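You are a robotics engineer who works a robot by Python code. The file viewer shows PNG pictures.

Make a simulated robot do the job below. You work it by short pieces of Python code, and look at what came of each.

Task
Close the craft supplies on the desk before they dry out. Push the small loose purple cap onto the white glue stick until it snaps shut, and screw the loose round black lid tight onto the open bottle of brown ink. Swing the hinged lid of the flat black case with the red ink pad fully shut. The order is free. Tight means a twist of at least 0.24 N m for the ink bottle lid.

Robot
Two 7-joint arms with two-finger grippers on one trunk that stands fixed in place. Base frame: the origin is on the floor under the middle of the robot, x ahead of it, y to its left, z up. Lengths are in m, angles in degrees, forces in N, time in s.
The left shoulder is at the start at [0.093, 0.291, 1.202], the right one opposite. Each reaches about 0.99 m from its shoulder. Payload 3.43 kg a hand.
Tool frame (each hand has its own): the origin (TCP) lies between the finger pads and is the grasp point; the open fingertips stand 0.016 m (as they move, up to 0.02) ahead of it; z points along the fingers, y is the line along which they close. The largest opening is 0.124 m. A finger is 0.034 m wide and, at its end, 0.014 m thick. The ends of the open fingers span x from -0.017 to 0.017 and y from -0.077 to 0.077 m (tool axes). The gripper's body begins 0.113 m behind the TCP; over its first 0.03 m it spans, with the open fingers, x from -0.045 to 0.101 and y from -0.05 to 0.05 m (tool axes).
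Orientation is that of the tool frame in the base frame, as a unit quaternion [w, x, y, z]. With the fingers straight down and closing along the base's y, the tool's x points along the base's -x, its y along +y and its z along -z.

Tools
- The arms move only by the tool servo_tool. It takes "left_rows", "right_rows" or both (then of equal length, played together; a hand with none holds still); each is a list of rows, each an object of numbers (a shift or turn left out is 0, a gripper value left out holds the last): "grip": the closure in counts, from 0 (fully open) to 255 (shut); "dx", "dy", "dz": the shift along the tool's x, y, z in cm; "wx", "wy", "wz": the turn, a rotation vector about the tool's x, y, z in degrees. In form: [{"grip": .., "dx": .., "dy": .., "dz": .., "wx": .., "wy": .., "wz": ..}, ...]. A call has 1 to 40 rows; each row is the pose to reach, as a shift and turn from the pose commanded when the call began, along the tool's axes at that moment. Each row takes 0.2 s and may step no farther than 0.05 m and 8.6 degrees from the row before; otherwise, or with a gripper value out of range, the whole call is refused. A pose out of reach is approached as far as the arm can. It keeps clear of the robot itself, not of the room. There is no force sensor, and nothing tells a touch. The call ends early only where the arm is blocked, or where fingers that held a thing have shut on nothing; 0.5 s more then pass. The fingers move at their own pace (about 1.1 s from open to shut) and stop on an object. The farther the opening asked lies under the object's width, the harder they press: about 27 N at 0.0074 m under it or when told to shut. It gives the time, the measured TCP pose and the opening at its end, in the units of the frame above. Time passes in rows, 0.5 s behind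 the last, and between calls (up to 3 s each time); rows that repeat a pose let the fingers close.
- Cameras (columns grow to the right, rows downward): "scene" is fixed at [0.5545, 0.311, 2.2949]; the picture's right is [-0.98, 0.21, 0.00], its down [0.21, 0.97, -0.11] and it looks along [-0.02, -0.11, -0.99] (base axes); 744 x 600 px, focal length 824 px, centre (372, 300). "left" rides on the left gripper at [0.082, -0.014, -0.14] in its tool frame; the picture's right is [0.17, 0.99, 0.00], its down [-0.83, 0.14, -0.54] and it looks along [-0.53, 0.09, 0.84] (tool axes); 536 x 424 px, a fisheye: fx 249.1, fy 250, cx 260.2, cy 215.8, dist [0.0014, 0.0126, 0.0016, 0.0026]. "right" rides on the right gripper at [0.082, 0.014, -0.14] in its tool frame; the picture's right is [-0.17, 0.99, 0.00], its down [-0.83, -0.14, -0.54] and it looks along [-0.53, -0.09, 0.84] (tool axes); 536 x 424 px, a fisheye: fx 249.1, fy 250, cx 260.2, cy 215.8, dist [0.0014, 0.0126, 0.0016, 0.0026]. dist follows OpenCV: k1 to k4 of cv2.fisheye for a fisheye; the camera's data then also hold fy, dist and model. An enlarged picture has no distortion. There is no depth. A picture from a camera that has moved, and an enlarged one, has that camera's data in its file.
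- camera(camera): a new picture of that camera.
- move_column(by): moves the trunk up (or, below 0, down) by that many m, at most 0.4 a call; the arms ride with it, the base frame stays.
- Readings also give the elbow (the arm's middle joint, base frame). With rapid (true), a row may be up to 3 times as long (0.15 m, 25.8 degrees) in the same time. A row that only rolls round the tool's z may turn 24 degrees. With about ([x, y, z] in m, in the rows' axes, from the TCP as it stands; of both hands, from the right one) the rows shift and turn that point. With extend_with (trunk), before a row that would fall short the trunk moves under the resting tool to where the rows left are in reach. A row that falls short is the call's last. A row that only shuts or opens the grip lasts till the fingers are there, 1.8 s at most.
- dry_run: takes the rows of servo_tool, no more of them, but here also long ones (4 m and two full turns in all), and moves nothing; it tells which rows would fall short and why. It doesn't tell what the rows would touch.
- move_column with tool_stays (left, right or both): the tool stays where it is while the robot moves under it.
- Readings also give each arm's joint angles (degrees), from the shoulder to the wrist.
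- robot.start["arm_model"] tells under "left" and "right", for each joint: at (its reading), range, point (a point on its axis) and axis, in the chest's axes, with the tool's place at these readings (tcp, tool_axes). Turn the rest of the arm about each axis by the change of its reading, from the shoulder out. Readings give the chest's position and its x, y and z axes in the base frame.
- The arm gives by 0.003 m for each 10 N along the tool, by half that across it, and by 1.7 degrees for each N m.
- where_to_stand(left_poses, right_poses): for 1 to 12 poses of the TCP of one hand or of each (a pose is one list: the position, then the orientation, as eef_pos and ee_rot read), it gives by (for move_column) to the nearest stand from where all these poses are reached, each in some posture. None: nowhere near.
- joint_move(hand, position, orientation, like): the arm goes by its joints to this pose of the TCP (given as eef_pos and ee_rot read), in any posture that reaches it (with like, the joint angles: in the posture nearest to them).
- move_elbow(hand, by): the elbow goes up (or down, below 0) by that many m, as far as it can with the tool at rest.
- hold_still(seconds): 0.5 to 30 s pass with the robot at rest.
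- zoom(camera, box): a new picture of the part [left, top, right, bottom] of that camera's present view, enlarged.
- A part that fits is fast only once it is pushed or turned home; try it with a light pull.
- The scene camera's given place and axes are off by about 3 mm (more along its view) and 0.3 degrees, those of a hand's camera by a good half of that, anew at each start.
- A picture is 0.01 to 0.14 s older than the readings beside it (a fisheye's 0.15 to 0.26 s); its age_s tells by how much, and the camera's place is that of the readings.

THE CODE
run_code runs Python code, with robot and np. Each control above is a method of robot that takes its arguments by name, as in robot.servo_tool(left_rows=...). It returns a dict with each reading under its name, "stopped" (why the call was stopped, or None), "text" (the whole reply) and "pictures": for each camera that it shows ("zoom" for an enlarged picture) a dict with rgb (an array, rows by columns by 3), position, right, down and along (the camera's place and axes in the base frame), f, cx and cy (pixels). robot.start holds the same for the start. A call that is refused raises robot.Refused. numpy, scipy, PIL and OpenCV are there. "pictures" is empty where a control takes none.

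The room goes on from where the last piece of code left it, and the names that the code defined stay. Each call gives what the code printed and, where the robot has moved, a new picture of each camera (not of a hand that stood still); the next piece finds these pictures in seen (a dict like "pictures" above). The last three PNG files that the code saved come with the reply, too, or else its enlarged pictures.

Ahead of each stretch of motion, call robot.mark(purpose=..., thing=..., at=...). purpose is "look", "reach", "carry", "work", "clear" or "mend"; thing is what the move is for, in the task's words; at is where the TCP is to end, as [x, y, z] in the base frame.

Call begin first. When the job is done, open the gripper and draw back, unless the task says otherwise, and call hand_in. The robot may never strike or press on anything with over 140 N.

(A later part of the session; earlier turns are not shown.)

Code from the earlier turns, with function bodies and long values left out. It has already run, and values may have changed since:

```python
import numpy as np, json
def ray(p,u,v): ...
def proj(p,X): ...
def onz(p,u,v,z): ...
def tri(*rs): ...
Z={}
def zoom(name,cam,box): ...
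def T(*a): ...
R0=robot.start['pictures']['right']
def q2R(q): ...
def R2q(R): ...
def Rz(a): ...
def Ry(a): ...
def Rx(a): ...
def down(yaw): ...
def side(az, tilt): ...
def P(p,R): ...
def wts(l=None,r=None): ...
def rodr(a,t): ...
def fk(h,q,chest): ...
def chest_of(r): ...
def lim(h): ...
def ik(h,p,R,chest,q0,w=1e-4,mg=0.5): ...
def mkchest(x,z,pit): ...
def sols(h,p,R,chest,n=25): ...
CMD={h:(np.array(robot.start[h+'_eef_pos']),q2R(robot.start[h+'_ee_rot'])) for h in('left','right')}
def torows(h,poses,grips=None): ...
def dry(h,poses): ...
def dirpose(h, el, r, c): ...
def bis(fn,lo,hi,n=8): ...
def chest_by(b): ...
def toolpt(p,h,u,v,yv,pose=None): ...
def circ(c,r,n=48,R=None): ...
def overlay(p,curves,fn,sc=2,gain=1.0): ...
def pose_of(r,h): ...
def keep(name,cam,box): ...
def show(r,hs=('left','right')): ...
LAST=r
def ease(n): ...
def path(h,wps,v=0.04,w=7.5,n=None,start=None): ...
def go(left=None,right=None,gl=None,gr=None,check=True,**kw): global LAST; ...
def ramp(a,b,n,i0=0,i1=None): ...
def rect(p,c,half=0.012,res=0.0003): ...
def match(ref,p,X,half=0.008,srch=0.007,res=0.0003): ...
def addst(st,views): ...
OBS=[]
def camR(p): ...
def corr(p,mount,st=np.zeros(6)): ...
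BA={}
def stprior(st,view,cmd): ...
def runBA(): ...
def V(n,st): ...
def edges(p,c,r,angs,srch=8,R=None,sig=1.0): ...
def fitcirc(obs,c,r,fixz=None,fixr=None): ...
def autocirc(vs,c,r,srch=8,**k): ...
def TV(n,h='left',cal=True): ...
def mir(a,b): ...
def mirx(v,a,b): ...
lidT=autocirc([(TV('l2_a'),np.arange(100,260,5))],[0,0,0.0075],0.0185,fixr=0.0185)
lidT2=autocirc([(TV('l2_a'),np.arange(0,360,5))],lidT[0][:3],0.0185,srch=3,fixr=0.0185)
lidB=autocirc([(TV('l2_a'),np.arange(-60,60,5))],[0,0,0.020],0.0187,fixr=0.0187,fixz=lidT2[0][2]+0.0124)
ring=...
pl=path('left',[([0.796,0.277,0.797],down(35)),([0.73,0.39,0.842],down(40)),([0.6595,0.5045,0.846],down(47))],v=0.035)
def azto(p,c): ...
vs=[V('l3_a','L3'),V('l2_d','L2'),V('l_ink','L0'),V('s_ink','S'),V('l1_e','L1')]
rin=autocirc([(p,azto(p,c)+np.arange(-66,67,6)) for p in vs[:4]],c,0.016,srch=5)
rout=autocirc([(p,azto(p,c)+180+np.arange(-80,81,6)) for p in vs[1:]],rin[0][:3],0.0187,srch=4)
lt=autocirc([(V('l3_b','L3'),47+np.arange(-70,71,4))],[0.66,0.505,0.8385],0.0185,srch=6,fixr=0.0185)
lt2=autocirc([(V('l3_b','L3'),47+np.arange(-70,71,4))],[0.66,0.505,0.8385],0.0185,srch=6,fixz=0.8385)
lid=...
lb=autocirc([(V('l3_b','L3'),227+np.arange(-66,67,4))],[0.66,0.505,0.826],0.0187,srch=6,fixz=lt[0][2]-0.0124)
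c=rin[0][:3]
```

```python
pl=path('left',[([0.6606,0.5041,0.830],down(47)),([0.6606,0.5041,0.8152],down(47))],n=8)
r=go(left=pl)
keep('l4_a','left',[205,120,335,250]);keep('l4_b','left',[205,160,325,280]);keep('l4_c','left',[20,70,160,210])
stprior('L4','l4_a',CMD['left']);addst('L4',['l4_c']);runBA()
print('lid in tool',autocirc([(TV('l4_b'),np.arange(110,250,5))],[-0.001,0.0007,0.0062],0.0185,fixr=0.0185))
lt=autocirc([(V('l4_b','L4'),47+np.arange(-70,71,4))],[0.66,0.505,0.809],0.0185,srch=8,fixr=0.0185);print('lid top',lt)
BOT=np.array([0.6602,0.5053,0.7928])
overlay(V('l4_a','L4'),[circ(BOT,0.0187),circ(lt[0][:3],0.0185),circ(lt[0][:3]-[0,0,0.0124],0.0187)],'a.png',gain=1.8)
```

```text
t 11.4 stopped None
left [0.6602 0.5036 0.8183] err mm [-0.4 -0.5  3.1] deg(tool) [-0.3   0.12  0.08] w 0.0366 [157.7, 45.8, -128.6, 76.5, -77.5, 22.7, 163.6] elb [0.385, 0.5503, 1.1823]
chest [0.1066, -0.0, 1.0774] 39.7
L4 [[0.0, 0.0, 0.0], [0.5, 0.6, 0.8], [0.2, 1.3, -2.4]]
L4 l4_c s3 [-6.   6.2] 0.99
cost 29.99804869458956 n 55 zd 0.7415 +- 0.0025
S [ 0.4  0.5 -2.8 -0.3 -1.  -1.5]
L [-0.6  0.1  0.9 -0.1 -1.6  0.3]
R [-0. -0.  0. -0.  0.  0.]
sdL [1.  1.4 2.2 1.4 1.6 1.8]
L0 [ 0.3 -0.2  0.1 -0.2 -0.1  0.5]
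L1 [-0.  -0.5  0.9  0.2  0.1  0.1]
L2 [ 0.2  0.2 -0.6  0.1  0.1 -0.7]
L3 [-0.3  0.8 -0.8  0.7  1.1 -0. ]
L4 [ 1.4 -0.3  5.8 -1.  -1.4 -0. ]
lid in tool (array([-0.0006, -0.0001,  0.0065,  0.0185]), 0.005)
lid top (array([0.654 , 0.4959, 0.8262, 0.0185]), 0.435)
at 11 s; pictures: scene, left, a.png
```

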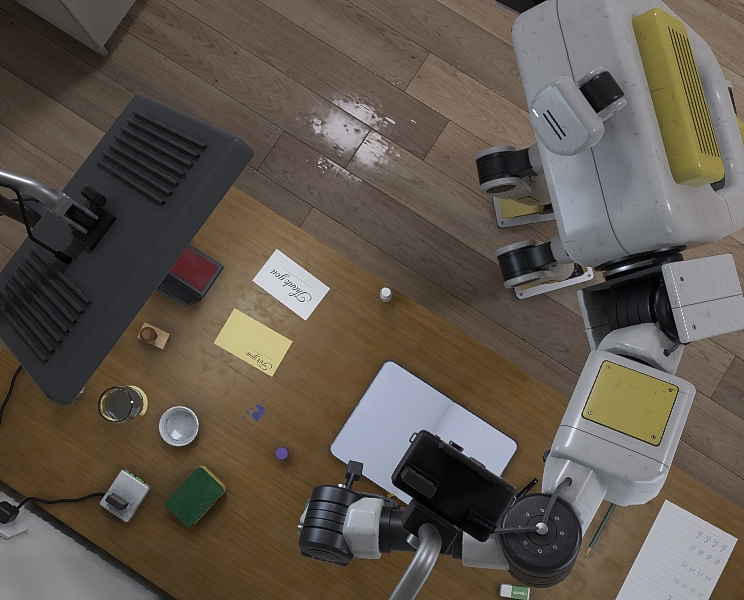

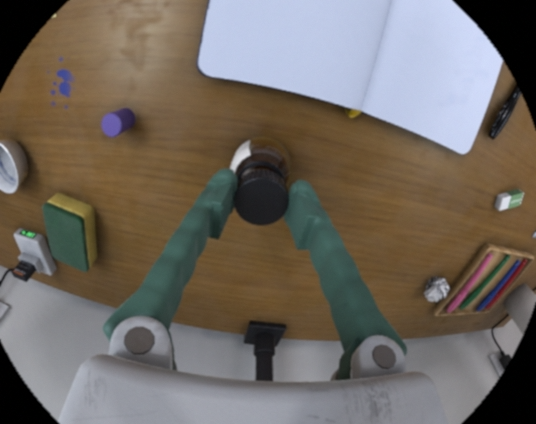

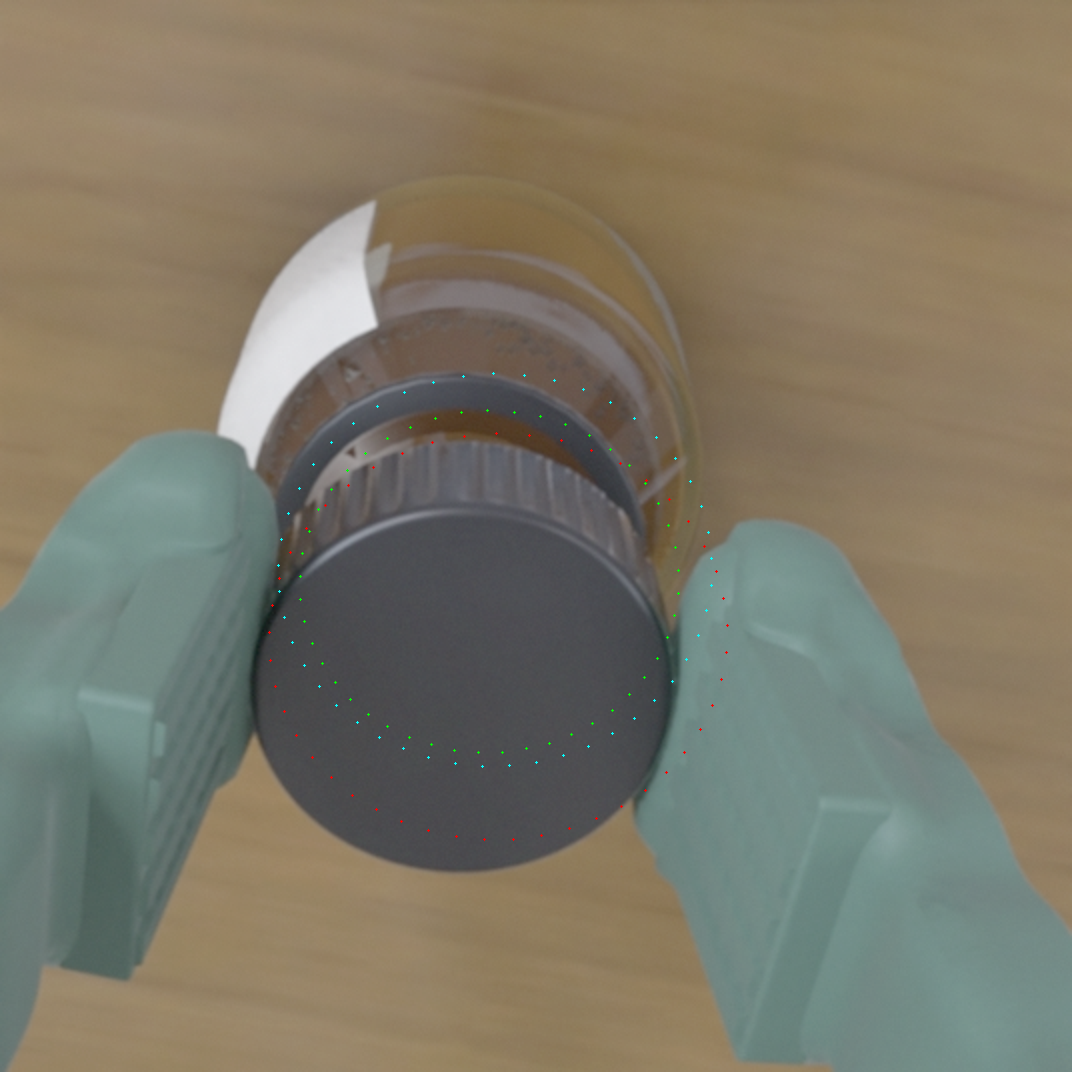

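```python
print(r['text'])
OBS=[o for o in OBS if o[0]!='L4']
c_=robot.camera(camera='left');print(c_['text'],c_.keys(),c_['pictures']['left']['position'],c_['pictures']['left']['age_s'],Z['l4_a']['position'])
keep('l5_a','left',[205,120,335,250]);keep('l5_b','left',[205,160,325,280]);keep('l5_c','left',[30,45,130,145])
stprior('L5','l5_a',pose_of(LAST,'left'));addst('L5',['l5_c']);runBA()
overlay(V('l5_a','L5'),[circ(BOT,0.0187)],'a.png',gain=1.8)
```

```text
clock: 11.4
left_eef_pos: [0.6602, 0.5036, 0.8183]
left_ee_rot: [-0.002, -0.398, 0.917, 0.002]
left_width: 0.0366
left_joint angles: [157.7, 45.8, -128.6, 76.5, -77.5, 22.7, 163.6]
left_elbow: [0.385, 0.5503, 1.1823]
right_eef_pos: [0.6087, -0.5366, 0.8973]
right_ee_rot: [-0.001, -0.001, 1.0, 0.0]
right_width: 0.1239
right_joint angles: [1.8, 136.5, 24.3, 87.3, -67.6, 36.0, 119.8]
right_elbow: [0.3232, -0.5482, 1.2759]
left joints allow a turn about the tool's z of: [340.0, -10.0]
trunk travel left (down, up): [-0.215, 0.376]
chest position: [0.1066, -0.0, 1.0774]
chest axes: [[0.7692, 0.0001, -0.639], [0.0, 1.0, 0.0001], [0.639, -0.0001, 0.7692]]
taken dict_keys(['stopped', 'text', 'taken', 'pictures']) [0.6147 0.4333 0.9576] 0.254 [0.6147 0.4333 0.9576]
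L5 [[0.0, 0.0, 0.0], [0.5, 0.6, 0.8], [0.5, 0.6, 0.8]]
L5 l5_c s0 [-5.3  6.7] 0.97
L5 l5_c s3 [-6.   6.2] 0.99
cost 27.81326812512657 n 56 zd 0.7416 +- 0.0025
S [ 0.4  0.5 -2.5 -0.4 -1.  -1.5]
L [-0.6  0.1  0.9 -0.1 -1.6  0.3]
R [ 0. -0.  0. -0. -0. -0.]
sdL [1.  1.4 2.1 1.4 1.6 1.7]
L0 [ 0.3 -0.2  0.1 -0.2 -0.1  0.5]
L1 [-0.  -0.5  0.9  0.2  0.1  0.1]
L2 [ 0.2  0.2 -0.6  0.1  0.1 -0.7]
L3 [-0.3  0.8 -0.8  0.6  1.  -0. ]
L5 [ 1.2 -0.3  6.  -0.9 -1.3 -0. ]
at 11 s; pictures: a.png
```

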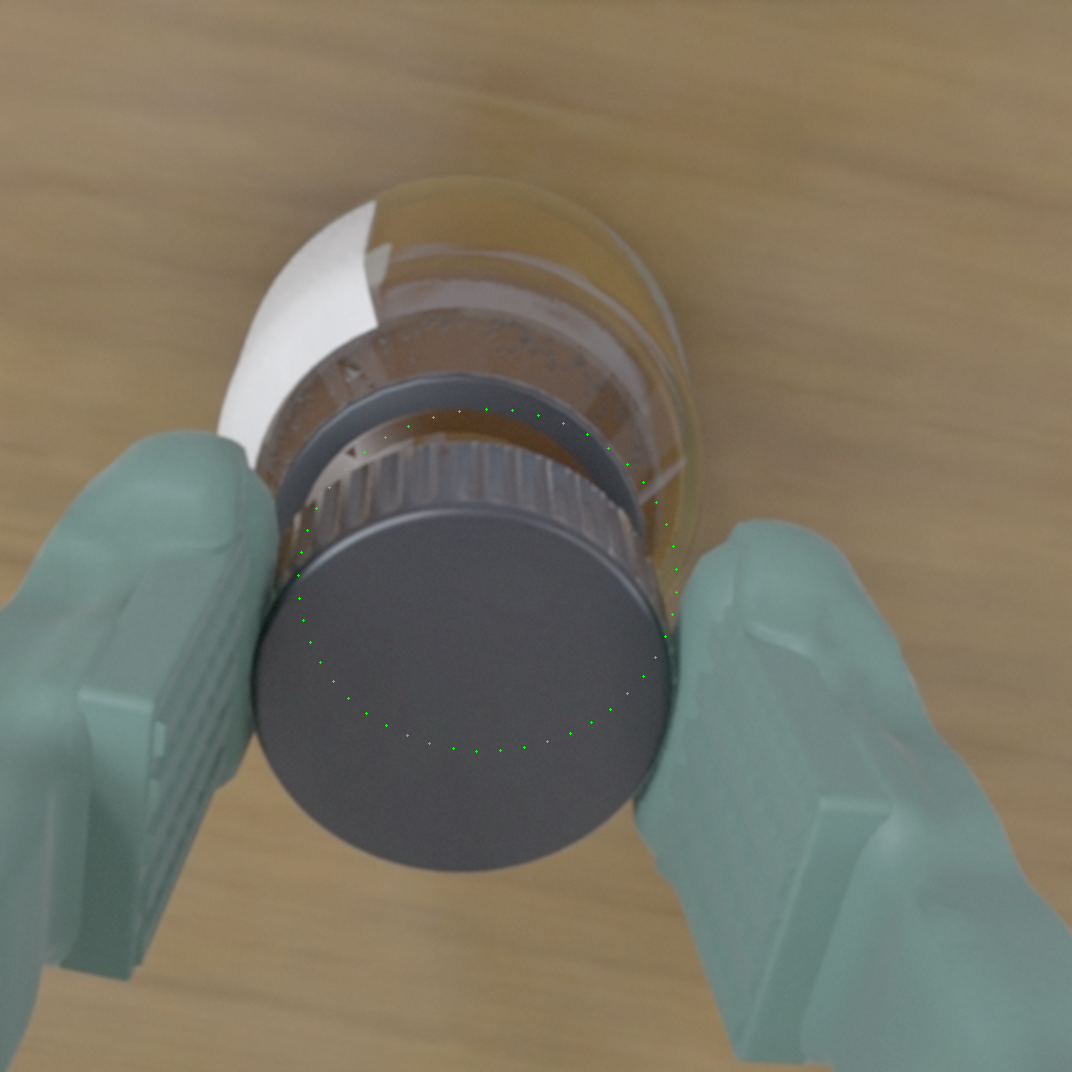

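```python
OBS=[o for o in OBS if o[0] not in('L4','L5')]
r=robot.hold_still(seconds=0.5);LAST=r;show(r,['left'])
keep('l5_a','left',[205,120,335,250]);keep('l5_b','left',[205,160,325,280]);keep('l5_c','left',[30,45,130,145])
stprior('L5','l5_a',pose_of(LAST,'left'));addst('L5',['l5_c']);runBA()
overlay(V('l5_a','L5'),[circ(BOT,0.0187)],'a.png',gain=1.8)
```

```text
t 11.9 stopped None
left [0.6601 0.5034 0.8182] err mm [-0.5 -0.7  3. ] deg(tool) [-0.15  0.06 -0.03] w 0.0366 [157.6, 45.8, -128.6, 76.6, -77.3, 22.5, 163.7] elb [0.3847, 0.5494, 1.1843]
chest [0.106, -0.0018, 1.0772] 39.7
L5 [[0.0, 0.0, 0.0], [1.2, 0.8, 0.6], [1.2, 0.8, 0.6]]
L5 l5_c s0 [ 0.9 -0.7] 0.98
L5 l5_c s1 [ 0.7 -0.3] 0.98
L5 l5_c s2 [ 0.9 -0.4] 0.97
L5 l5_c s3 [ 0.9 -0.5] 1.0
cost 8.451378751360433 n 58 zd 0.7428 +- 0.0026
S [-0.   0.3  2.1 -1.6 -1.4 -1.2]
L [-0.1  1.1  1.5 -0.7 -0.7  1. ]
R [ 0. -0. -0.  0.  0. -0.]
sdL [0.9 1.5 2.3 1.4 1.5 1.6]
L0 [ 0.4 -0.2  0.1 -0.5 -0.1  0.6]
L1 [ 0.  -0.6  1.3  0.1  0.  -0. ]
L2 [ 0.3  0.1 -0.  -0.1 -0.  -0.8]
L3 [ 0.3  0.1 -0.2 -0.2  0.2 -0.1]
L5 [0.7 1.  0.1 0.6 0.1 0.2]
at 12 s; pictures: scene, a.png
```

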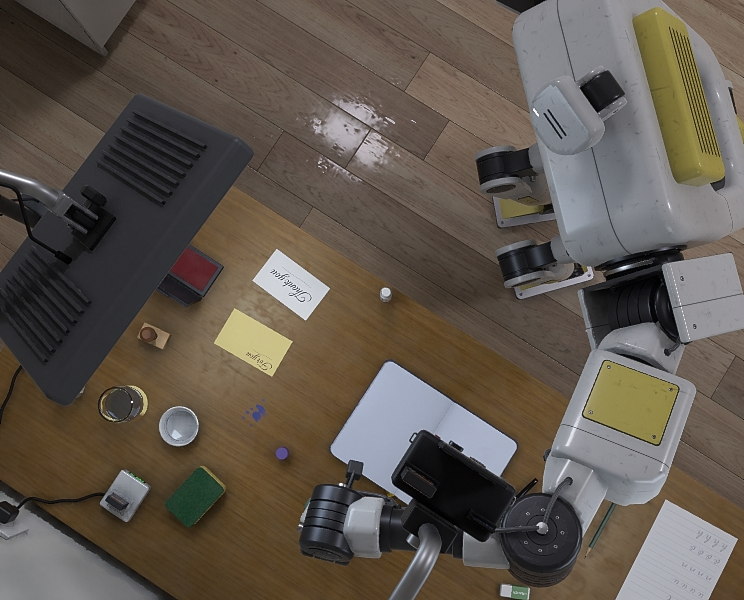

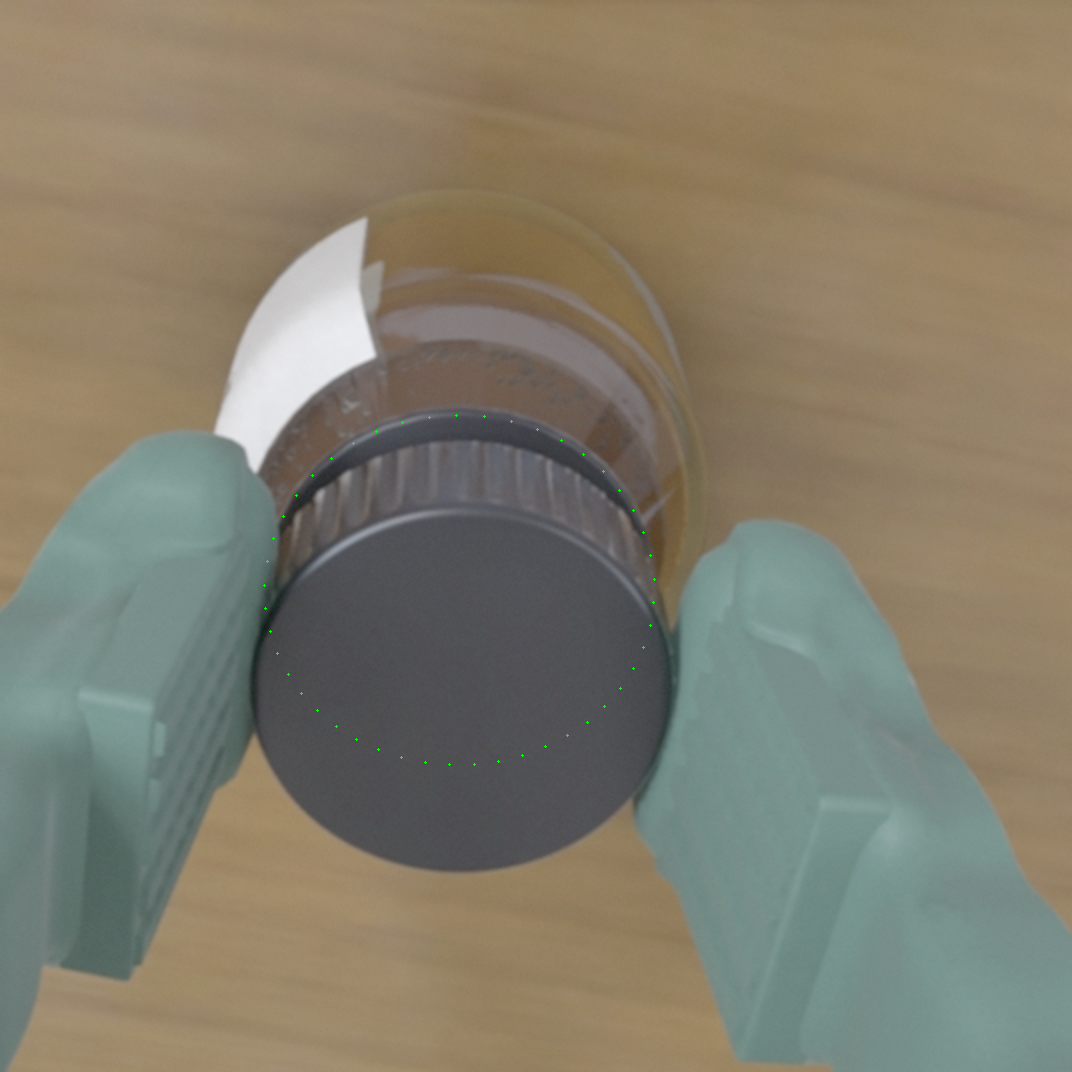

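```python
def twist(ang,dz,ecc=(-0.0008,0.0),step=14,grip=None):
    global LAST
    p0,R0_=CMD['left'];e=np.array([ecc[0],ecc[1],0])
    n=max(3,int(np.ceil(abs(ang)/step))+3);s=ease(n);rows=[]
    for i,t in enumerate(s):
        d=e-Rz(ang*t)@e+[0,0,dz*t]
        rows.append(dict(dx=float(d[0]*100),dy=float(d[1]*100),dz=float(d[2]*100),wz=float(ang*t)))
        if grip is not None: rows[-1]['grip']=grip
    t=robot.dry_run(left_rows=rows)['text']
    if 'every row is in reach' not in t: print('NOT RUN',t);return None
    r=robot.servo_tool(left_rows=rows);LAST=r
    CMD['left']=(p0+R0_@d,R0_@Rz(ang))
    if r['stopped'] or 'short' in r['text']: print(r['text'])
    show(r);print([ (k,v) for k,v in r.items() if 'allow' in k]);return r
robot.mark(purpose='work',thing='screw the black lid onto the bottle of brown ink',at=[0.6606,0.5041,0.8125])
try: r=twist(322,0.0028)
except robot.Refused as e: print('REFUSED',e)
keep('l6_a','left',[205,120,335,250])
overlay(Z['l6_a'],[],'a.png',gain=1.8)
```

```text
t 17.5 stopped None
left [0.6608 0.5034 0.8156] err mm [-0.3 -0.5  3.2] deg(tool) [-0.16  0.01 -0.22] w 0.0366 [160.4, 44.2, -135.0, 77.5, -72.8, 25.8, -156.2] elb [0.3852, 0.5435, 1.1941]
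right [ 0.6076 -0.5376  0.897 ] err mm [-1.  -0.4 -0.6] deg(tool) [-0.    0.11 -0.06] w 0.1239 [2.1, 136.6, 24.2, 87.3, -67.8, 36.1, 119.7] elb [0.3236, -0.5446, 1.2731]
chest [0.1061, -0.0008, 1.0754] 39.7
[("left joints allow a turn about the tool's z of", [20.0, -330.0])]
at 18 s; pictures: scene, left, a.png
```

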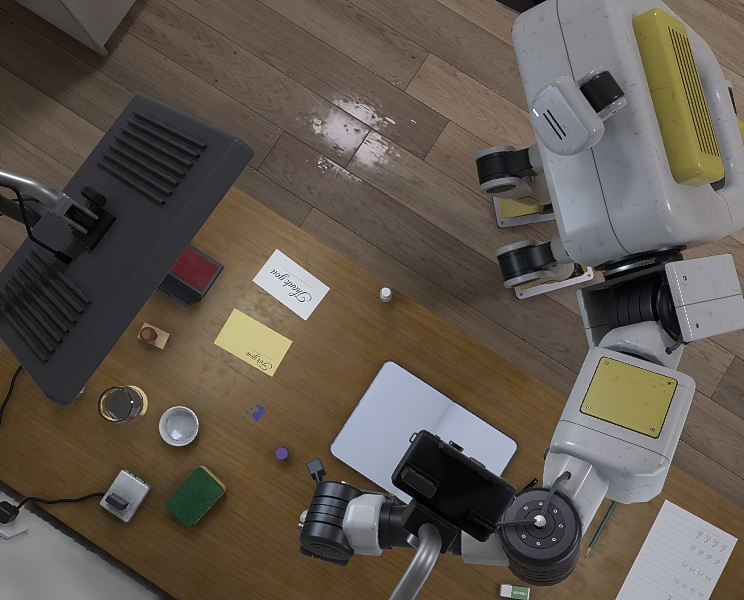

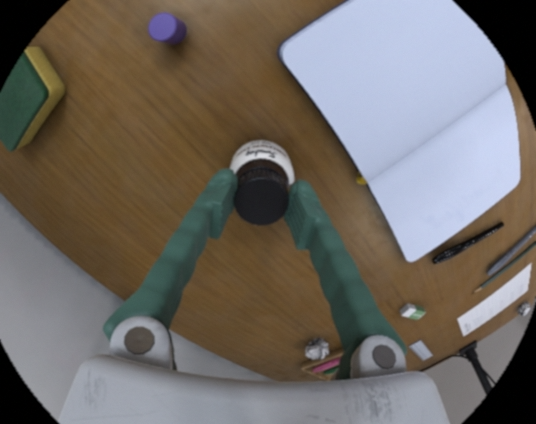

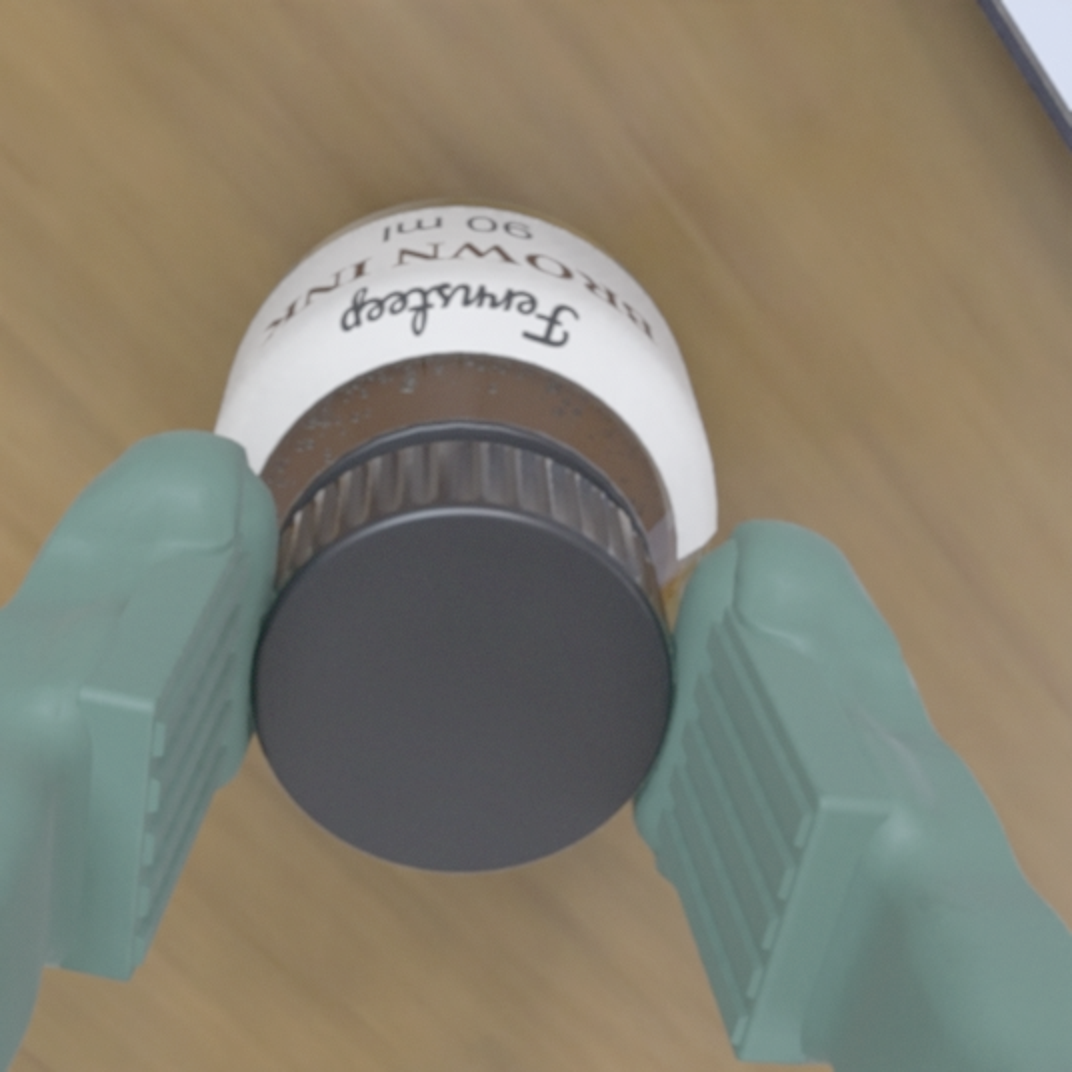

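```python
CH1=chest_of(LAST);qL=np.array(LAST['left_joint angles']);qR=np.array(LAST['right_joint angles'])
def follow(h,poses,q,chest=None,every=3):
    for i,(p,R) in enumerate(poses):
        q,e=ik(h,p,R,chest or CH1,q,mg=2)
        if i%every==0 or i==len(poses)-1 or e>1e-3:
            pts=fk(h,q,chest or CH1)[2];print(i,np.round(p,3),np.round(q),round(e,4),'elb',np.round(pts[3],2),'wr',np.round(pts[4],2),np.round(pts[5],2))
    return q
MEET=np.array([0.70,0.19])
for z in (0.85,0.87,0.89): print(z,ik('left',np.r_[MEET,z],down(-90),CH1,np.r_[qL[:6],60],mg=2))
RH=side(50,15)
pr=path('right',[([0.64,-0.12,0.89],side(55,35)),(np.r_[MEET,0.815]-0.075*RH[:,2],RH)],v=0.04)
print(len(pr));q=follow('right',pr+[(np.r_[MEET,0.815],RH)],qR)
print(dry('right',pr+[(np.r_[MEET,0.815],RH)]))
print(sols('right',np.r_[MEET,0.815],RH,CH1,20))
```

```text
0.85 (array([ 157.3215,   13.582 , -123.8362,   75.9152,  -70.516 ,   32.3544,
         59.8774]), np.float64(2.780894101852289e-08))
0.87 (array([ 159.113 ,   13.1371, -123.9079,   75.0729,  -71.841 ,   34.2928,
         58.8418]), np.float64(3.116047193237127e-08))
0.89 (array([ 160.8873,   12.5554, -124.1338,   73.9832,  -73.186 ,   36.3406,
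         57.6083]), np.float64(3.66201131531768e-08))
27
0 [ 0.609 -0.535  0.898] [  2. 137.  25.  87. -68.  37. 121.] 0.0 elb [ 0.32 -0.55  1.27] wr [ 0.59 -0.5   1.21] [ 0.61 -0.54  1.14]
3 [ 0.613 -0.5    0.897] [ -3. 136.  30.  82. -70.  44. 134.] 0.0 elb [ 0.34 -0.55  1.26] wr [ 0.6  -0.5   1.21] [ 0.63 -0.54  1.14]
6 [ 0.618 -0.443  0.897] [ -7. 132.  40.  83. -70.  48. 157.] 0.0 elb [ 0.34 -0.56  1.23] wr [ 0.61 -0.5   1.2 ] [ 0.63 -0.53  1.13]
9 [ 0.623 -0.374  0.896] [-27. 126.  72.  77. -82.  44. 170.] 0.0291 elb [ 0.36 -0.58  1.15] wr [ 0.62 -0.51  1.18] [ 0.65 -0.52  1.1 ]
10 [ 0.625 -0.349  0.896] [-30. 129.  72.  71. -82.  49. 170.] 0.0583 elb [ 0.38 -0.57  1.15] wr [ 0.65 -0.51  1.17] [ 0.67 -0.52  1.09]
11 [ 0.627 -0.323  0.895] [-32. 134.  70.  63. -82.  55. 170.] 0.0875 elb [ 0.4  -0.55  1.14] wr [ 0.67 -0.51  1.15] [ 0.69 -0.52  1.08]
12 [ 0.629 -0.296  0.895] [-33. 141.  64.  54. -82.  65. 170.] 0.1159 elb [ 0.43 -0.51  1.14] wr [ 0.7  -0.49  1.14] [ 0.71 -0.52  1.06]
13 [ 0.63  -0.268  0.894] [-35. 145.  61.  47. -82.  73. 170.] 0.1433 elb [ 0.45 -0.49  1.13] wr [ 0.72 -0.48  1.12] [ 0.73 -0.51  1.04]
14 [ 0.632 -0.24   0.893] [-41. 145.  67.  43. -82.  73. 170.] 0.1727 elb [ 0.45 -0.49  1.11] wr [ 0.73 -0.49  1.09] [ 0.73 -0.52  1.01]
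15 [ 0.634 -0.211  0.893] [-47. 145.  76.  40. -82.  72. 170.] 0.2036 elb [ 0.45 -0.49  1.07] wr [ 0.73 -0.5   1.05] [ 0.74 -0.51  0.98]
16 [ 0.636 -0.181  0.892] [-56. 145.  93.  37. -82.  64. 170.] 0.2347 elb [ 0.45 -0.49  1.03] wr [ 0.73 -0.51  1.01] [ 0.73 -0.5   0.93]
17 [ 0.638 -0.151  0.891] [-64. 145. 108.  37. -82.  56. 170.] 0.2652 elb [ 0.45 -0.49  0.99] wr [ 0.72 -0.51  0.97] [ 0.73 -0.49  0.89]
18 [ 0.64 -0.12  0.89] [-64. 145. 106.  36. -82.  62. 170.] 0.2984 elb [ 0.45 -0.49  0.99] wr [ 0.72 -0.52  0.96] [ 0.73 -0.5   0.88]
19 [ 0.642 -0.087  0.887] [-64. 145. 106.  38. -82.  63. 170.] 0.3103 elb [ 0.45 -0.49  0.99] wr [ 0.72 -0.51  0.97] [ 0.73 -0.49  0.89]
20 [ 0.644 -0.052  0.881] [-64. 145. 106.  40. -82.  64. 170.] 0.326 elb [ 0.45 -0.49  0.99] wr [ 0.72 -0.5   0.97] [ 0.73 -0.48  0.89]
21 [ 0.646 -0.013  0.873] [-64. 145. 106.  42. -82.  65. 170.] 0.3458 elb [ 0.45 -0.49  0.99] wr [ 0.72 -0.49  0.97] [ 0.73 -0.47  0.89]
22 [0.648 0.028 0.862] [-64. 145. 106.  44. -82.  65. 170.] 0.3698 elb [ 0.45 -0.49  0.99] wr [ 0.72 -0.48  0.97] [ 0.73 -0.46  0.9 ]
23 [0.65  0.07  0.851] [-64. 145. 106.  46. -82.  66. 170.] 0.3976 elb [ 0.45 -0.49  0.99] wr [ 0.72 -0.47  0.98] [ 0.73 -0.45  0.9 ]
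24 [0.652 0.106 0.842] [-64. 145. 106.  48. -82.  66. 170.] 0.4231 elb [ 0.45 -0.49  0.99] wr [ 0.72 -0.46  0.98] [ 0.73 -0.44  0.9 ]
25 [0.653 0.127 0.836] [-64. 145. 106.  49. -82.  67. 170.] 0.4393 elb [ 0.45 -0.49  0.99] wr [ 0.72 -0.46  0.98] [ 0.73 -0.44  0.9 ]
26 [0.653 0.135 0.834] [-64. 145. 106.  49. -82.  67. 170.] 0.4448 elb [ 0.45 -0.49  0.99] wr [ 0.72 -0.46  0.98] [ 0.73 -0.44  0.9 ]
27 [0.7   0.19  0.815] [-64. 145. 108.  52. -76.  61. 170.] 0.487 elb [ 0.45 -0.49  0.99] wr [ 0.72 -0.44  0.99] [ 0.74 -0.42  0.91]
right hand would fall short: row 10, 11, 12, 13, 14, 15, 16, 17, 18, 19, 20, 21, 22, 23, 24, 25, 26, 27, 28 (row 10: joint 5, 7 at its end (1 is at the shoulder); short by 0.017 m and 5.0 degrees; another posture of the arm reaches the last pose; with extend_with the robot looks for a place from which the rows are in reach)
[[ 145   -8 -144   93   23  -41  -57   49  -22  114]
 [ 123    9 -112   94   10  -35  -89   50  -32  101]
 [ 117   11 -104   94    6  -35  -97   49  -33   97]
 [  92   10  -71   94   -7  -35 -124   43  -33   84]
 [  86    7  -62   94  -11  -36 -132   41  -31   80]
 [  84    6  -61   94  -12  -36 -134   40  -31   80]]
at 18 s; pictures: scene
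```

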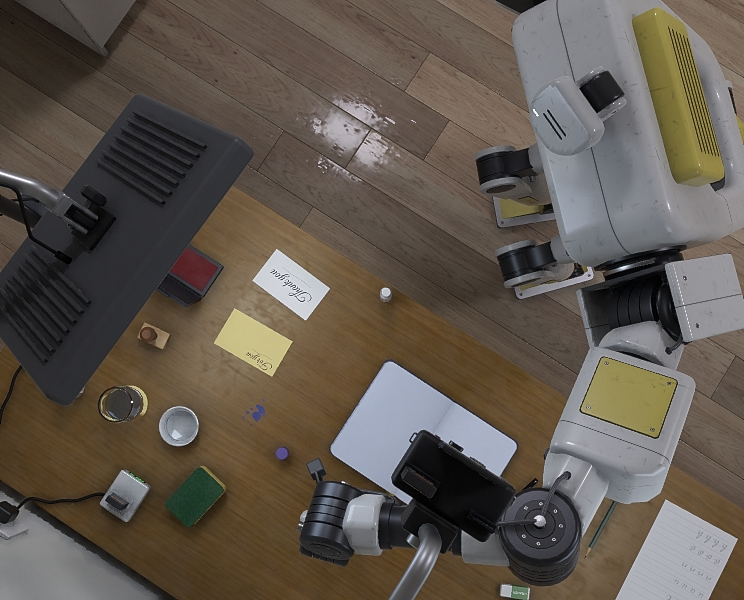

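```python
print('cabinet floor',onz(R0,231,195,0),onz(R0,67,96,0),'top',onz(R0,205,324,0.85))
for tgt in ([0.59,0.04,0.90],[0.62,0.09,0.88]):
    tgt=np.array(tgt);qt,e=ik('right',tgt,RH,CH1,np.array([121,22,-104,105,6,-45,-95.]));print(np.round(qt),e)
    for t in np.linspace(0,1,11):
        q=qR+(qt-qR)*t;p,R,pts,_=fk('right',q,CH1);a=CMD['right'][0];d=(tgt-a)/np.linalg.norm(tgt-a);s=np.clip((p-a)@d,0,np.linalg.norm(tgt-a))
        print(round(t,1),np.round(p,2),'dev',round(np.linalg.norm(p-a-s*d),2),'cam',np.round(p+R@[0.1,0.014,-0.14],2),'elb',np.round(pts[3],2),'wr',np.round(pts[4],2))
```

```text
cabinet floor [ 1.1121 -0.7823  0.    ] [ 0.331  -1.5646  0.    ] top [ 1.017  -0.7424  0.85  ]
[ 134.   33. -115.  131.   10.  -46.  -92.] 3.6615733700672692e-06
0.0 [ 0.61 -0.54  0.9 ] dev 0.0 cam [ 0.51 -0.52  1.04] elb [ 0.32 -0.55  1.27] wr [ 0.59 -0.5   1.21]
0.1 [ 0.58 -0.63  0.89] dev 0.09 cam [ 0.46 -0.64  1.01] elb [ 0.25 -0.6   1.26] wr [ 0.52 -0.59  1.2 ]
0.2 [ 0.56 -0.67  0.85] dev 0.15 cam [ 0.43 -0.71  0.95] elb [ 0.19 -0.64  1.22] wr [ 0.45 -0.65  1.15]
0.3 [ 0.56 -0.66  0.79] dev 0.17 cam [ 0.43 -0.73  0.88] elb [ 0.15 -0.66  1.16] wr [ 0.42 -0.67  1.08]
0.4 [ 0.59 -0.6   0.75] dev 0.16 cam [ 0.48 -0.71  0.82] elb [ 0.14 -0.68  1.09] wr [ 0.41 -0.65  1.01]
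0.5 [ 0.64 -0.5   0.73] dev 0.17 cam [ 0.55 -0.63  0.79] elb [ 0.17 -0.67  1.02] wr [ 0.42 -0.6   0.95]
0.6 [ 0.68 -0.37  0.74] dev 0.17 cam [ 0.61 -0.52  0.8 ] elb [ 0.22 -0.66  0.98] wr [ 0.45 -0.52  0.92]
0.7 [ 0.7  -0.24  0.78] dev 0.15 cam [ 0.65 -0.39  0.86] elb [ 0.28 -0.63  0.96] wr [ 0.47 -0.43  0.91]
0.8 [ 0.68 -0.11  0.84] dev 0.11 cam [ 0.65 -0.26  0.93] elb [ 0.35 -0.58  0.97] wr [ 0.48 -0.34  0.93]
0.9 [ 0.64 -0.02  0.88] dev 0.05 cam [ 0.6  -0.14  1.  ] elb [ 0.42 -0.54  1.01] wr [ 0.47 -0.27  0.95]
1.0 [0.59 0.04 0.9 ] dev 0.0 cam [ 0.53 -0.05  1.03] elb [ 0.46 -0.48  1.07] wr [ 0.45 -0.22  0.98]
[ 123.   27. -104.  122.    4.  -45.  -94.] 1.5208042153965536e-08
0.0 [ 0.61 -0.54  0.9 ] dev 0.0 cam [ 0.51 -0.52  1.04] elb [ 0.32 -0.55  1.27] wr [ 0.59 -0.5   1.21]
0.1 [ 0.58 -0.63  0.89] dev 0.1 cam [ 0.46 -0.64  1.01] elb [ 0.25 -0.6   1.26] wr [ 0.52 -0.59  1.19]
0.2 [ 0.56 -0.67  0.84] dev 0.15 cam [ 0.43 -0.72  0.95] elb [ 0.19 -0.64  1.21] wr [ 0.46 -0.66  1.15]
0.3 [ 0.56 -0.67  0.78] dev 0.18 cam [ 0.43 -0.74  0.87] elb [ 0.15 -0.67  1.15] wr [ 0.42 -0.68  1.07]
0.4 [ 0.59 -0.61  0.73] dev 0.19 cam [ 0.48 -0.72  0.8 ] elb [ 0.15 -0.68  1.07] wr [ 0.41 -0.66  0.99]
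0.5 [ 0.64 -0.52  0.7 ] dev 0.2 cam [ 0.55 -0.65  0.76] elb [ 0.17 -0.67  1.  ] wr [ 0.43 -0.61  0.93]
0.6 [ 0.69 -0.39  0.7 ] dev 0.21 cam [ 0.62 -0.53  0.77] elb [ 0.22 -0.65  0.95] wr [ 0.47 -0.53  0.89]
0.7 [ 0.72 -0.25  0.74] dev 0.18 cam [ 0.67 -0.4   0.82] elb [ 0.29 -0.61  0.92] wr [ 0.49 -0.43  0.89]
0.8 [ 0.71 -0.11  0.79] dev 0.13 cam [ 0.68 -0.25  0.89] elb [ 0.36 -0.56  0.93] wr [ 0.51 -0.33  0.9 ]
0.9 [0.68 0.01 0.85] dev 0.07 cam [ 0.64 -0.11  0.97] elb [ 0.43 -0.5   0.96] wr [ 0.5  -0.24  0.93]
1.0 [0.62 0.09 0.88] dev 0.0 cam [ 0.56 -0.    1.01] elb [ 0.47 -0.44  1.02] wr [ 0.48 -0.17  0.95]
at 18 s; pictures: none, as the robot has not moved
```

```python
robot.mark(purpose='reach',thing='bottle of brown ink (to hold it)',at=[0.70,0.19,0.815])
tgt=np.array([0.615,0.075,0.89]);qt,e=ik('right',tgt,RH,CH1,np.array([124,27,-106,122,5,-45,-94.]))
try:
    r=robot.joint_move(hand='right',position=[float(a) for a in tgt],orientation=R2q(RH),like=[float(a) for a in qt]);LAST=r;CMD['right']=(tgt,RH);show(r)
except robot.Refused as e: print('REFUSED',e)
```

```text
t 24.8 stopped None
left [0.661  0.5035 0.8156] err mm [-0.1 -0.4  3.2] deg(tool) [0.   0.   0.11] w 0.0366 [160.5, 44.2, -135.1, 77.6, -72.7, 25.8, -156.4] elb [0.3852, 0.5435, 1.1941]
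right [0.6133 0.0745 0.8903] err mm [-1.7 -0.5  0.3] deg(tool) [-0.15  0.13  0.05] w 0.1239 [121.3, 30.5, -99.9, 124.5, 0.5, -45.4, -95.0] elb [0.4651, -0.4587, 1.004]
chest [0.1063, -0.0009, 1.0752] 39.7
at 25 s; pictures: scene, right
```

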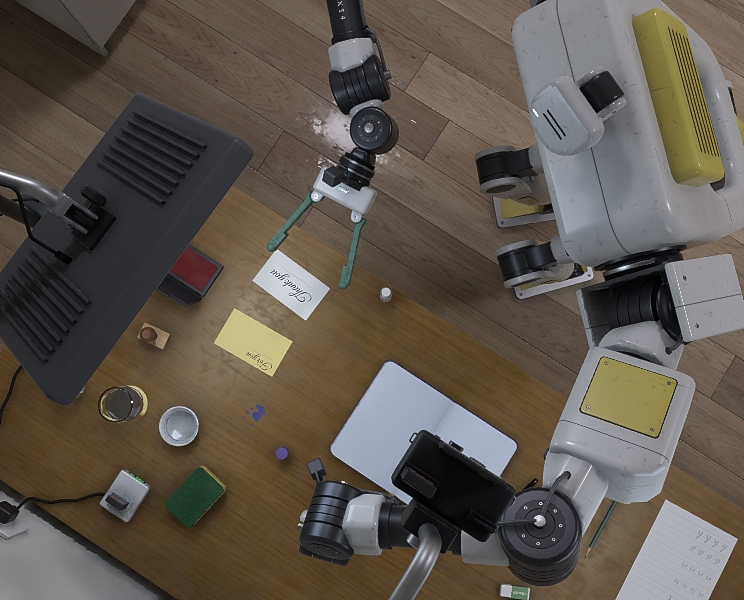

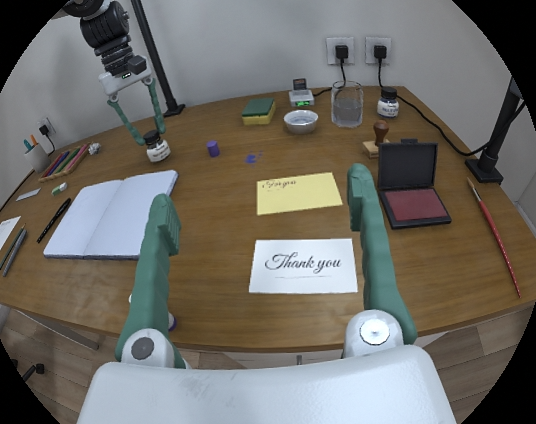

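```python
keep('r1_a','right',[125,115,185,175]);keep('r1_b','right',[365,80,410,125]);keep('r1_c','right',[235,140,375,300]);keep('r1_d','right',[195,125,275,185]);keep('r1_e','right',[355,115,475,235]);keep('r1_f','right',[0,0,536,424])
stprior('R1','r1_a',CMD['right']);addst('R1',['r1_d','r1_c']);runBA()
overlay(Z['r1_a'],[],'a.png',gain=1.6);overlay(Z['r1_b'],[],'b.png',gain=1.6,sc=1);overlay(Z['r1_f'],[],'c.png',gain=1.2)
```

```text
R1 [[0.0, 0.0, 0.0], [-0.3, 1.0, -0.6], [1.8, 1.6, -0.7]]
R1 r1_c c2 [ 0.8 -0.6] 1.0
R1 r1_c c3 [0.3 1.1] 1.0
R1 r1_c c4 [-0.6  0.4] 0.95
R1 r1_c c5 [-0.  -1.4] 0.97
R1 r1_d c6 [-0.5 -1.6] 0.99
R1 r1_c c7 [-1.2  0. ] 0.98
R1 r1_c c8 [0.8 0.9] 0.99
R1 r1_c c9 [0.9 0.1] 0.95
R1 r1_c c10 [-0.7 -0.9] 0.97
R1 r1_c c11 [-0.6 -1.5] 0.96
R1 r1_d s0 [-1.3 -2.7] 0.98
R1 r1_d s1 [-2.  -3.3] 0.96
R1 r1_d s2 [-1.8 -2.7] 0.97
R1 r1_d s3 [-1.6 -2.8] 0.99
cost 12.738963083788267 n 72 zd 0.741 +- 0.0019
S [ 0.2  0.1  3.8 -1.9 -1.6 -1.3]
L [-0.1  0.2  3.1 -1.  -0.5  0.8]
R [ 0.2 -1.  -1.3  1.1 -0.8  2.3]
sdL [0.8 1.1 1.7 1.3 1.4 1.4]
L0 [ 0.3 -0.2  0.1 -0.4 -0.1  0.6]
L1 [ 0.1 -0.6  1.3  0.1 -0.  -0. ]
L2 [ 0.3  0.1 -0.  -0.1 -0.1 -0.9]
L3 [ 0.3  0.1 -0.2 -0.3  0.3 -0. ]
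L5 [0.7 0.9 0.1 0.6 0.1 0.1]
R1 [ 0.3  0.7 -0.3  0.2  0.1 -0.1]
at 25 s; pictures: a.png, b.png, c.png
```

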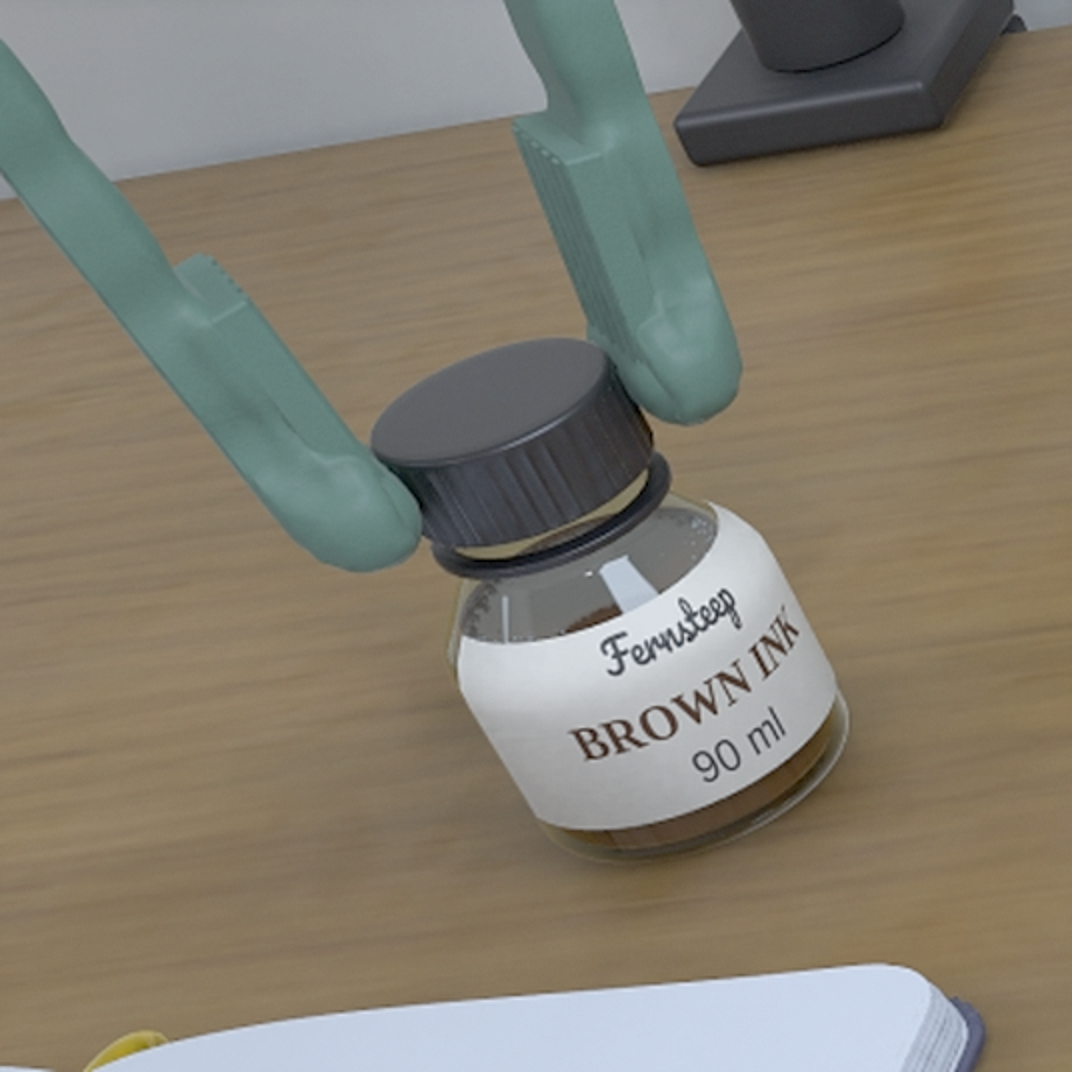

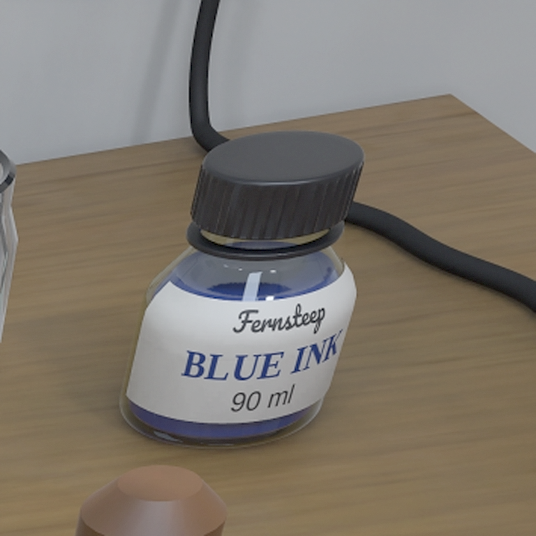

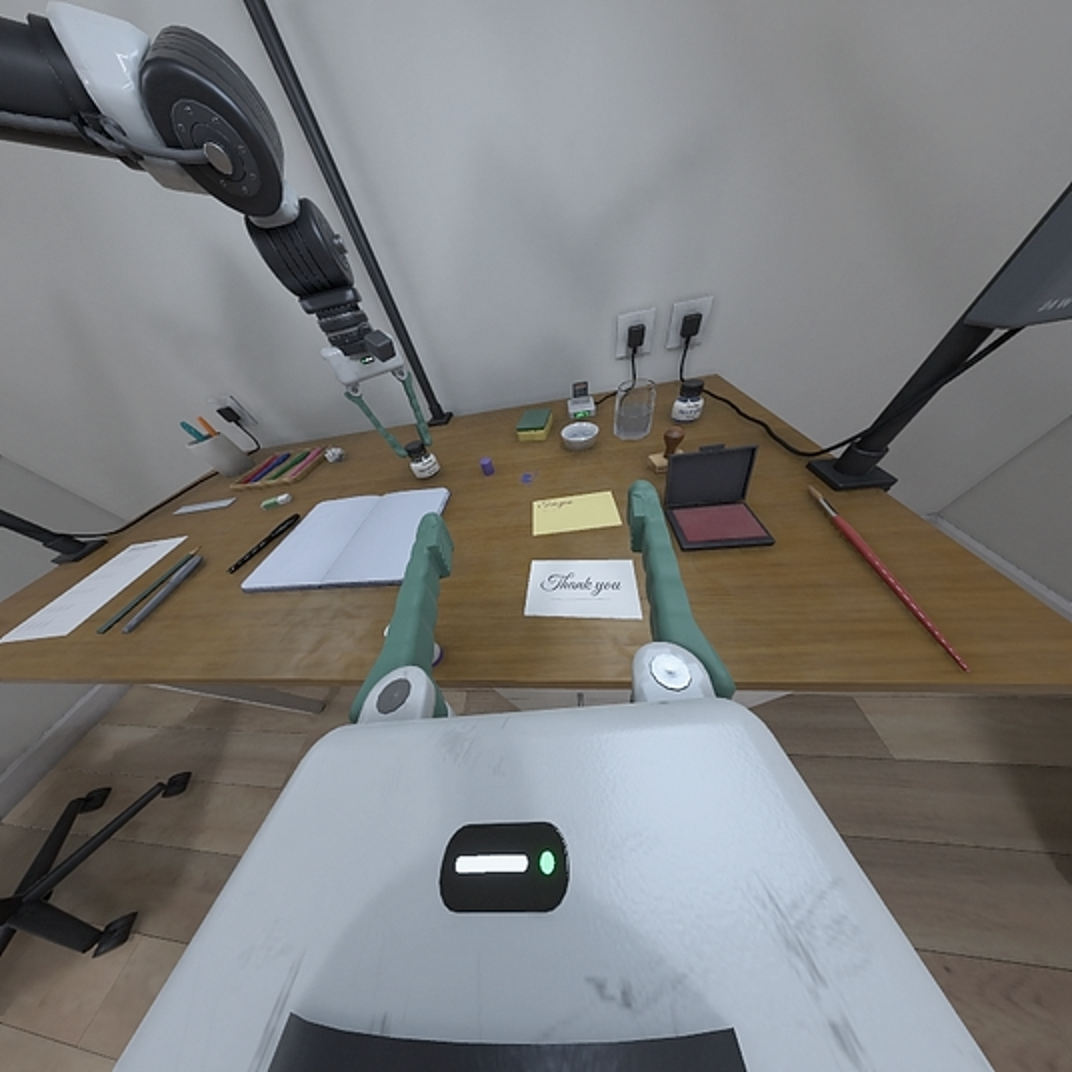

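```python
HOME=CMD['left']
robot.mark(purpose='carry',thing='bottle of brown ink to the right hand',at=[0.70,0.19,0.868])
r=go(left=path('left',[([HOME[0][0],HOME[0][1],0.825],HOME[1])],n=4))
keep('r2_a','right',[125,115,185,175]);keep('l7_a','left',[205,120,335,250])
```

```text
t 26.1 stopped None
left [0.6608 0.5048 0.8238] err mm [-0.3  0.9 -1.2] deg(tool) [-0.08 -0.08 -0.13] w 0.0366 [161.6, 44.1, -135.0, 77.6, -73.9, 26.3, -156.6] elb [0.3838, 0.541, 1.1942]
chest [0.1073, 0.0008, 1.0752] 39.8
at 26 s; pictures: scene, left, 419_zoom.png, 420_zoom.png
```

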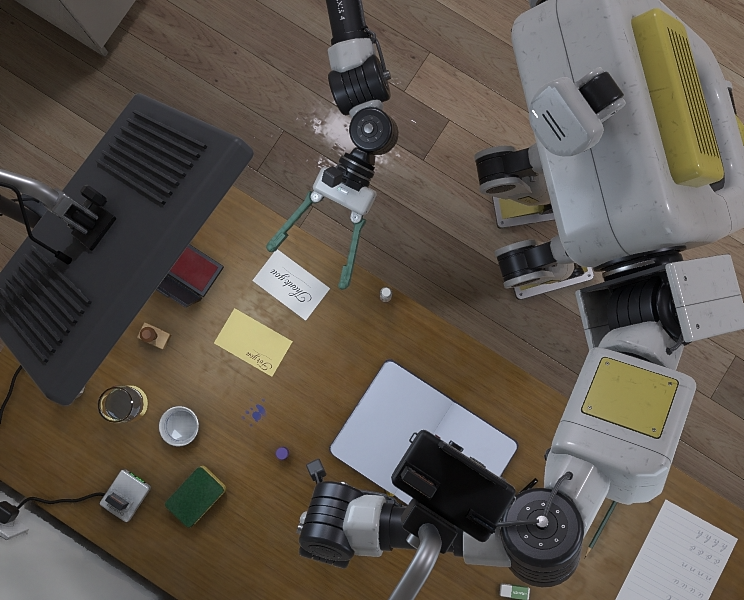

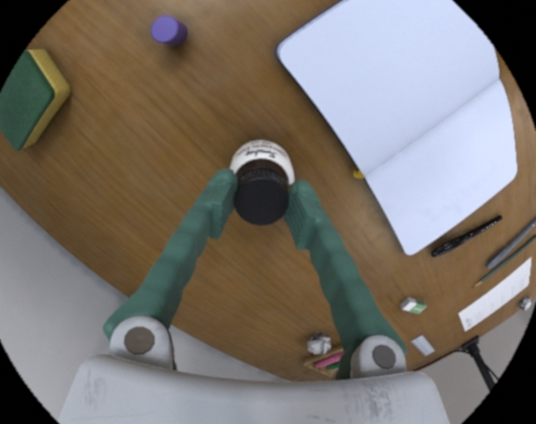

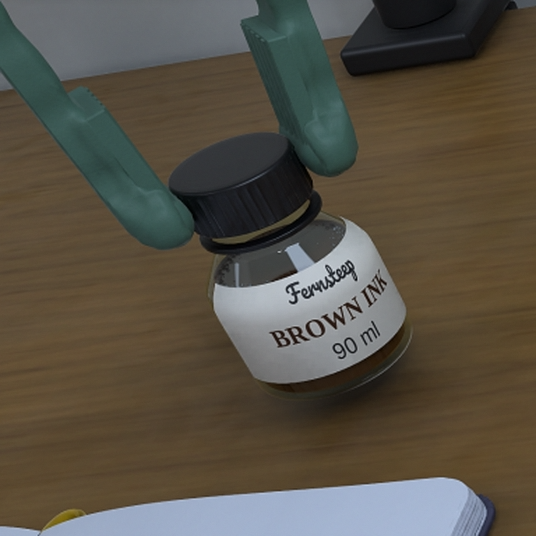

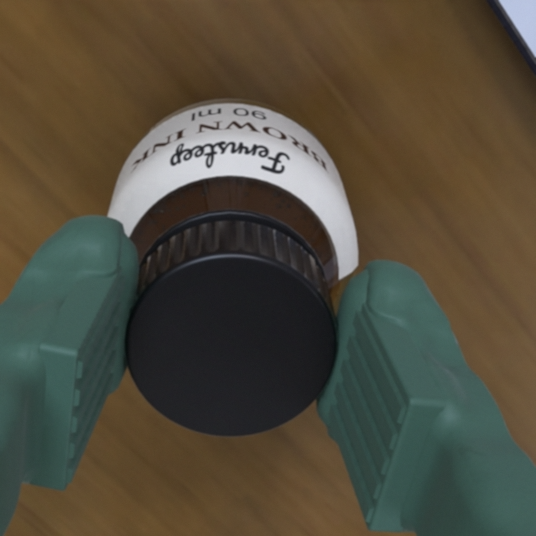

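```python
pl=path('left',[([0.664,0.48,0.852],down(100)),([0.68,0.36,0.868],down(138)),([0.70,0.19,0.868],down(190))],v=0.026)
G=np.r_[MEET,0.8105]
pr=path('right',[(G-0.055*RH[:,2],RH)],n=len(pl))
print(len(pl))
r=go(left=pl,right=pr,gr=ramp(0,70,len(pr),3,10))
keep('r3_a','right',[190,70,340,220]);keep('l8_a','left',[205,120,335,250])
stprior('R3','r3_a',CMD['right'])
p,R=pose_of(LAST,'left');c=p+R@[-0.0008,0,0]
overlay(V('r3_a','R3'),[circ(c-[0,0,0.0072],0.0185),circ(c-[0,0,0.0715],0.0255)],'a.png',gain=1.4)
```

```text
17
t 29.8 stopped None
left [0.7001 0.1902 0.8654] err mm [ 0.1  0.2 -2.6] deg(tool) [ 0.02 -0.23  0.13] w 0.0366 [156.5, 14.1, -119.6, 73.9, -75.9, 31.2, -23.3] elb [0.468, 0.3588, 1.2202]
right [0.6652 0.1484 0.8247] err mm [-0.7 -0.9 -0. ] deg(tool) [0.15 0.02 0.15] w 0.0901 [115.2, 17.9, -102.4, 105.2, 7.6, -38.9, -100.7] elb [0.4823, -0.3795, 0.964]
chest [0.1075, -0.0015, 1.0769] 39.7
R3 [[0.0, 0.0, 0.0], [-0.4, 0.9, -1.1], [-0.2, 2.2, -1.0]]
at 30 s; pictures: scene, right, left, a.png
```

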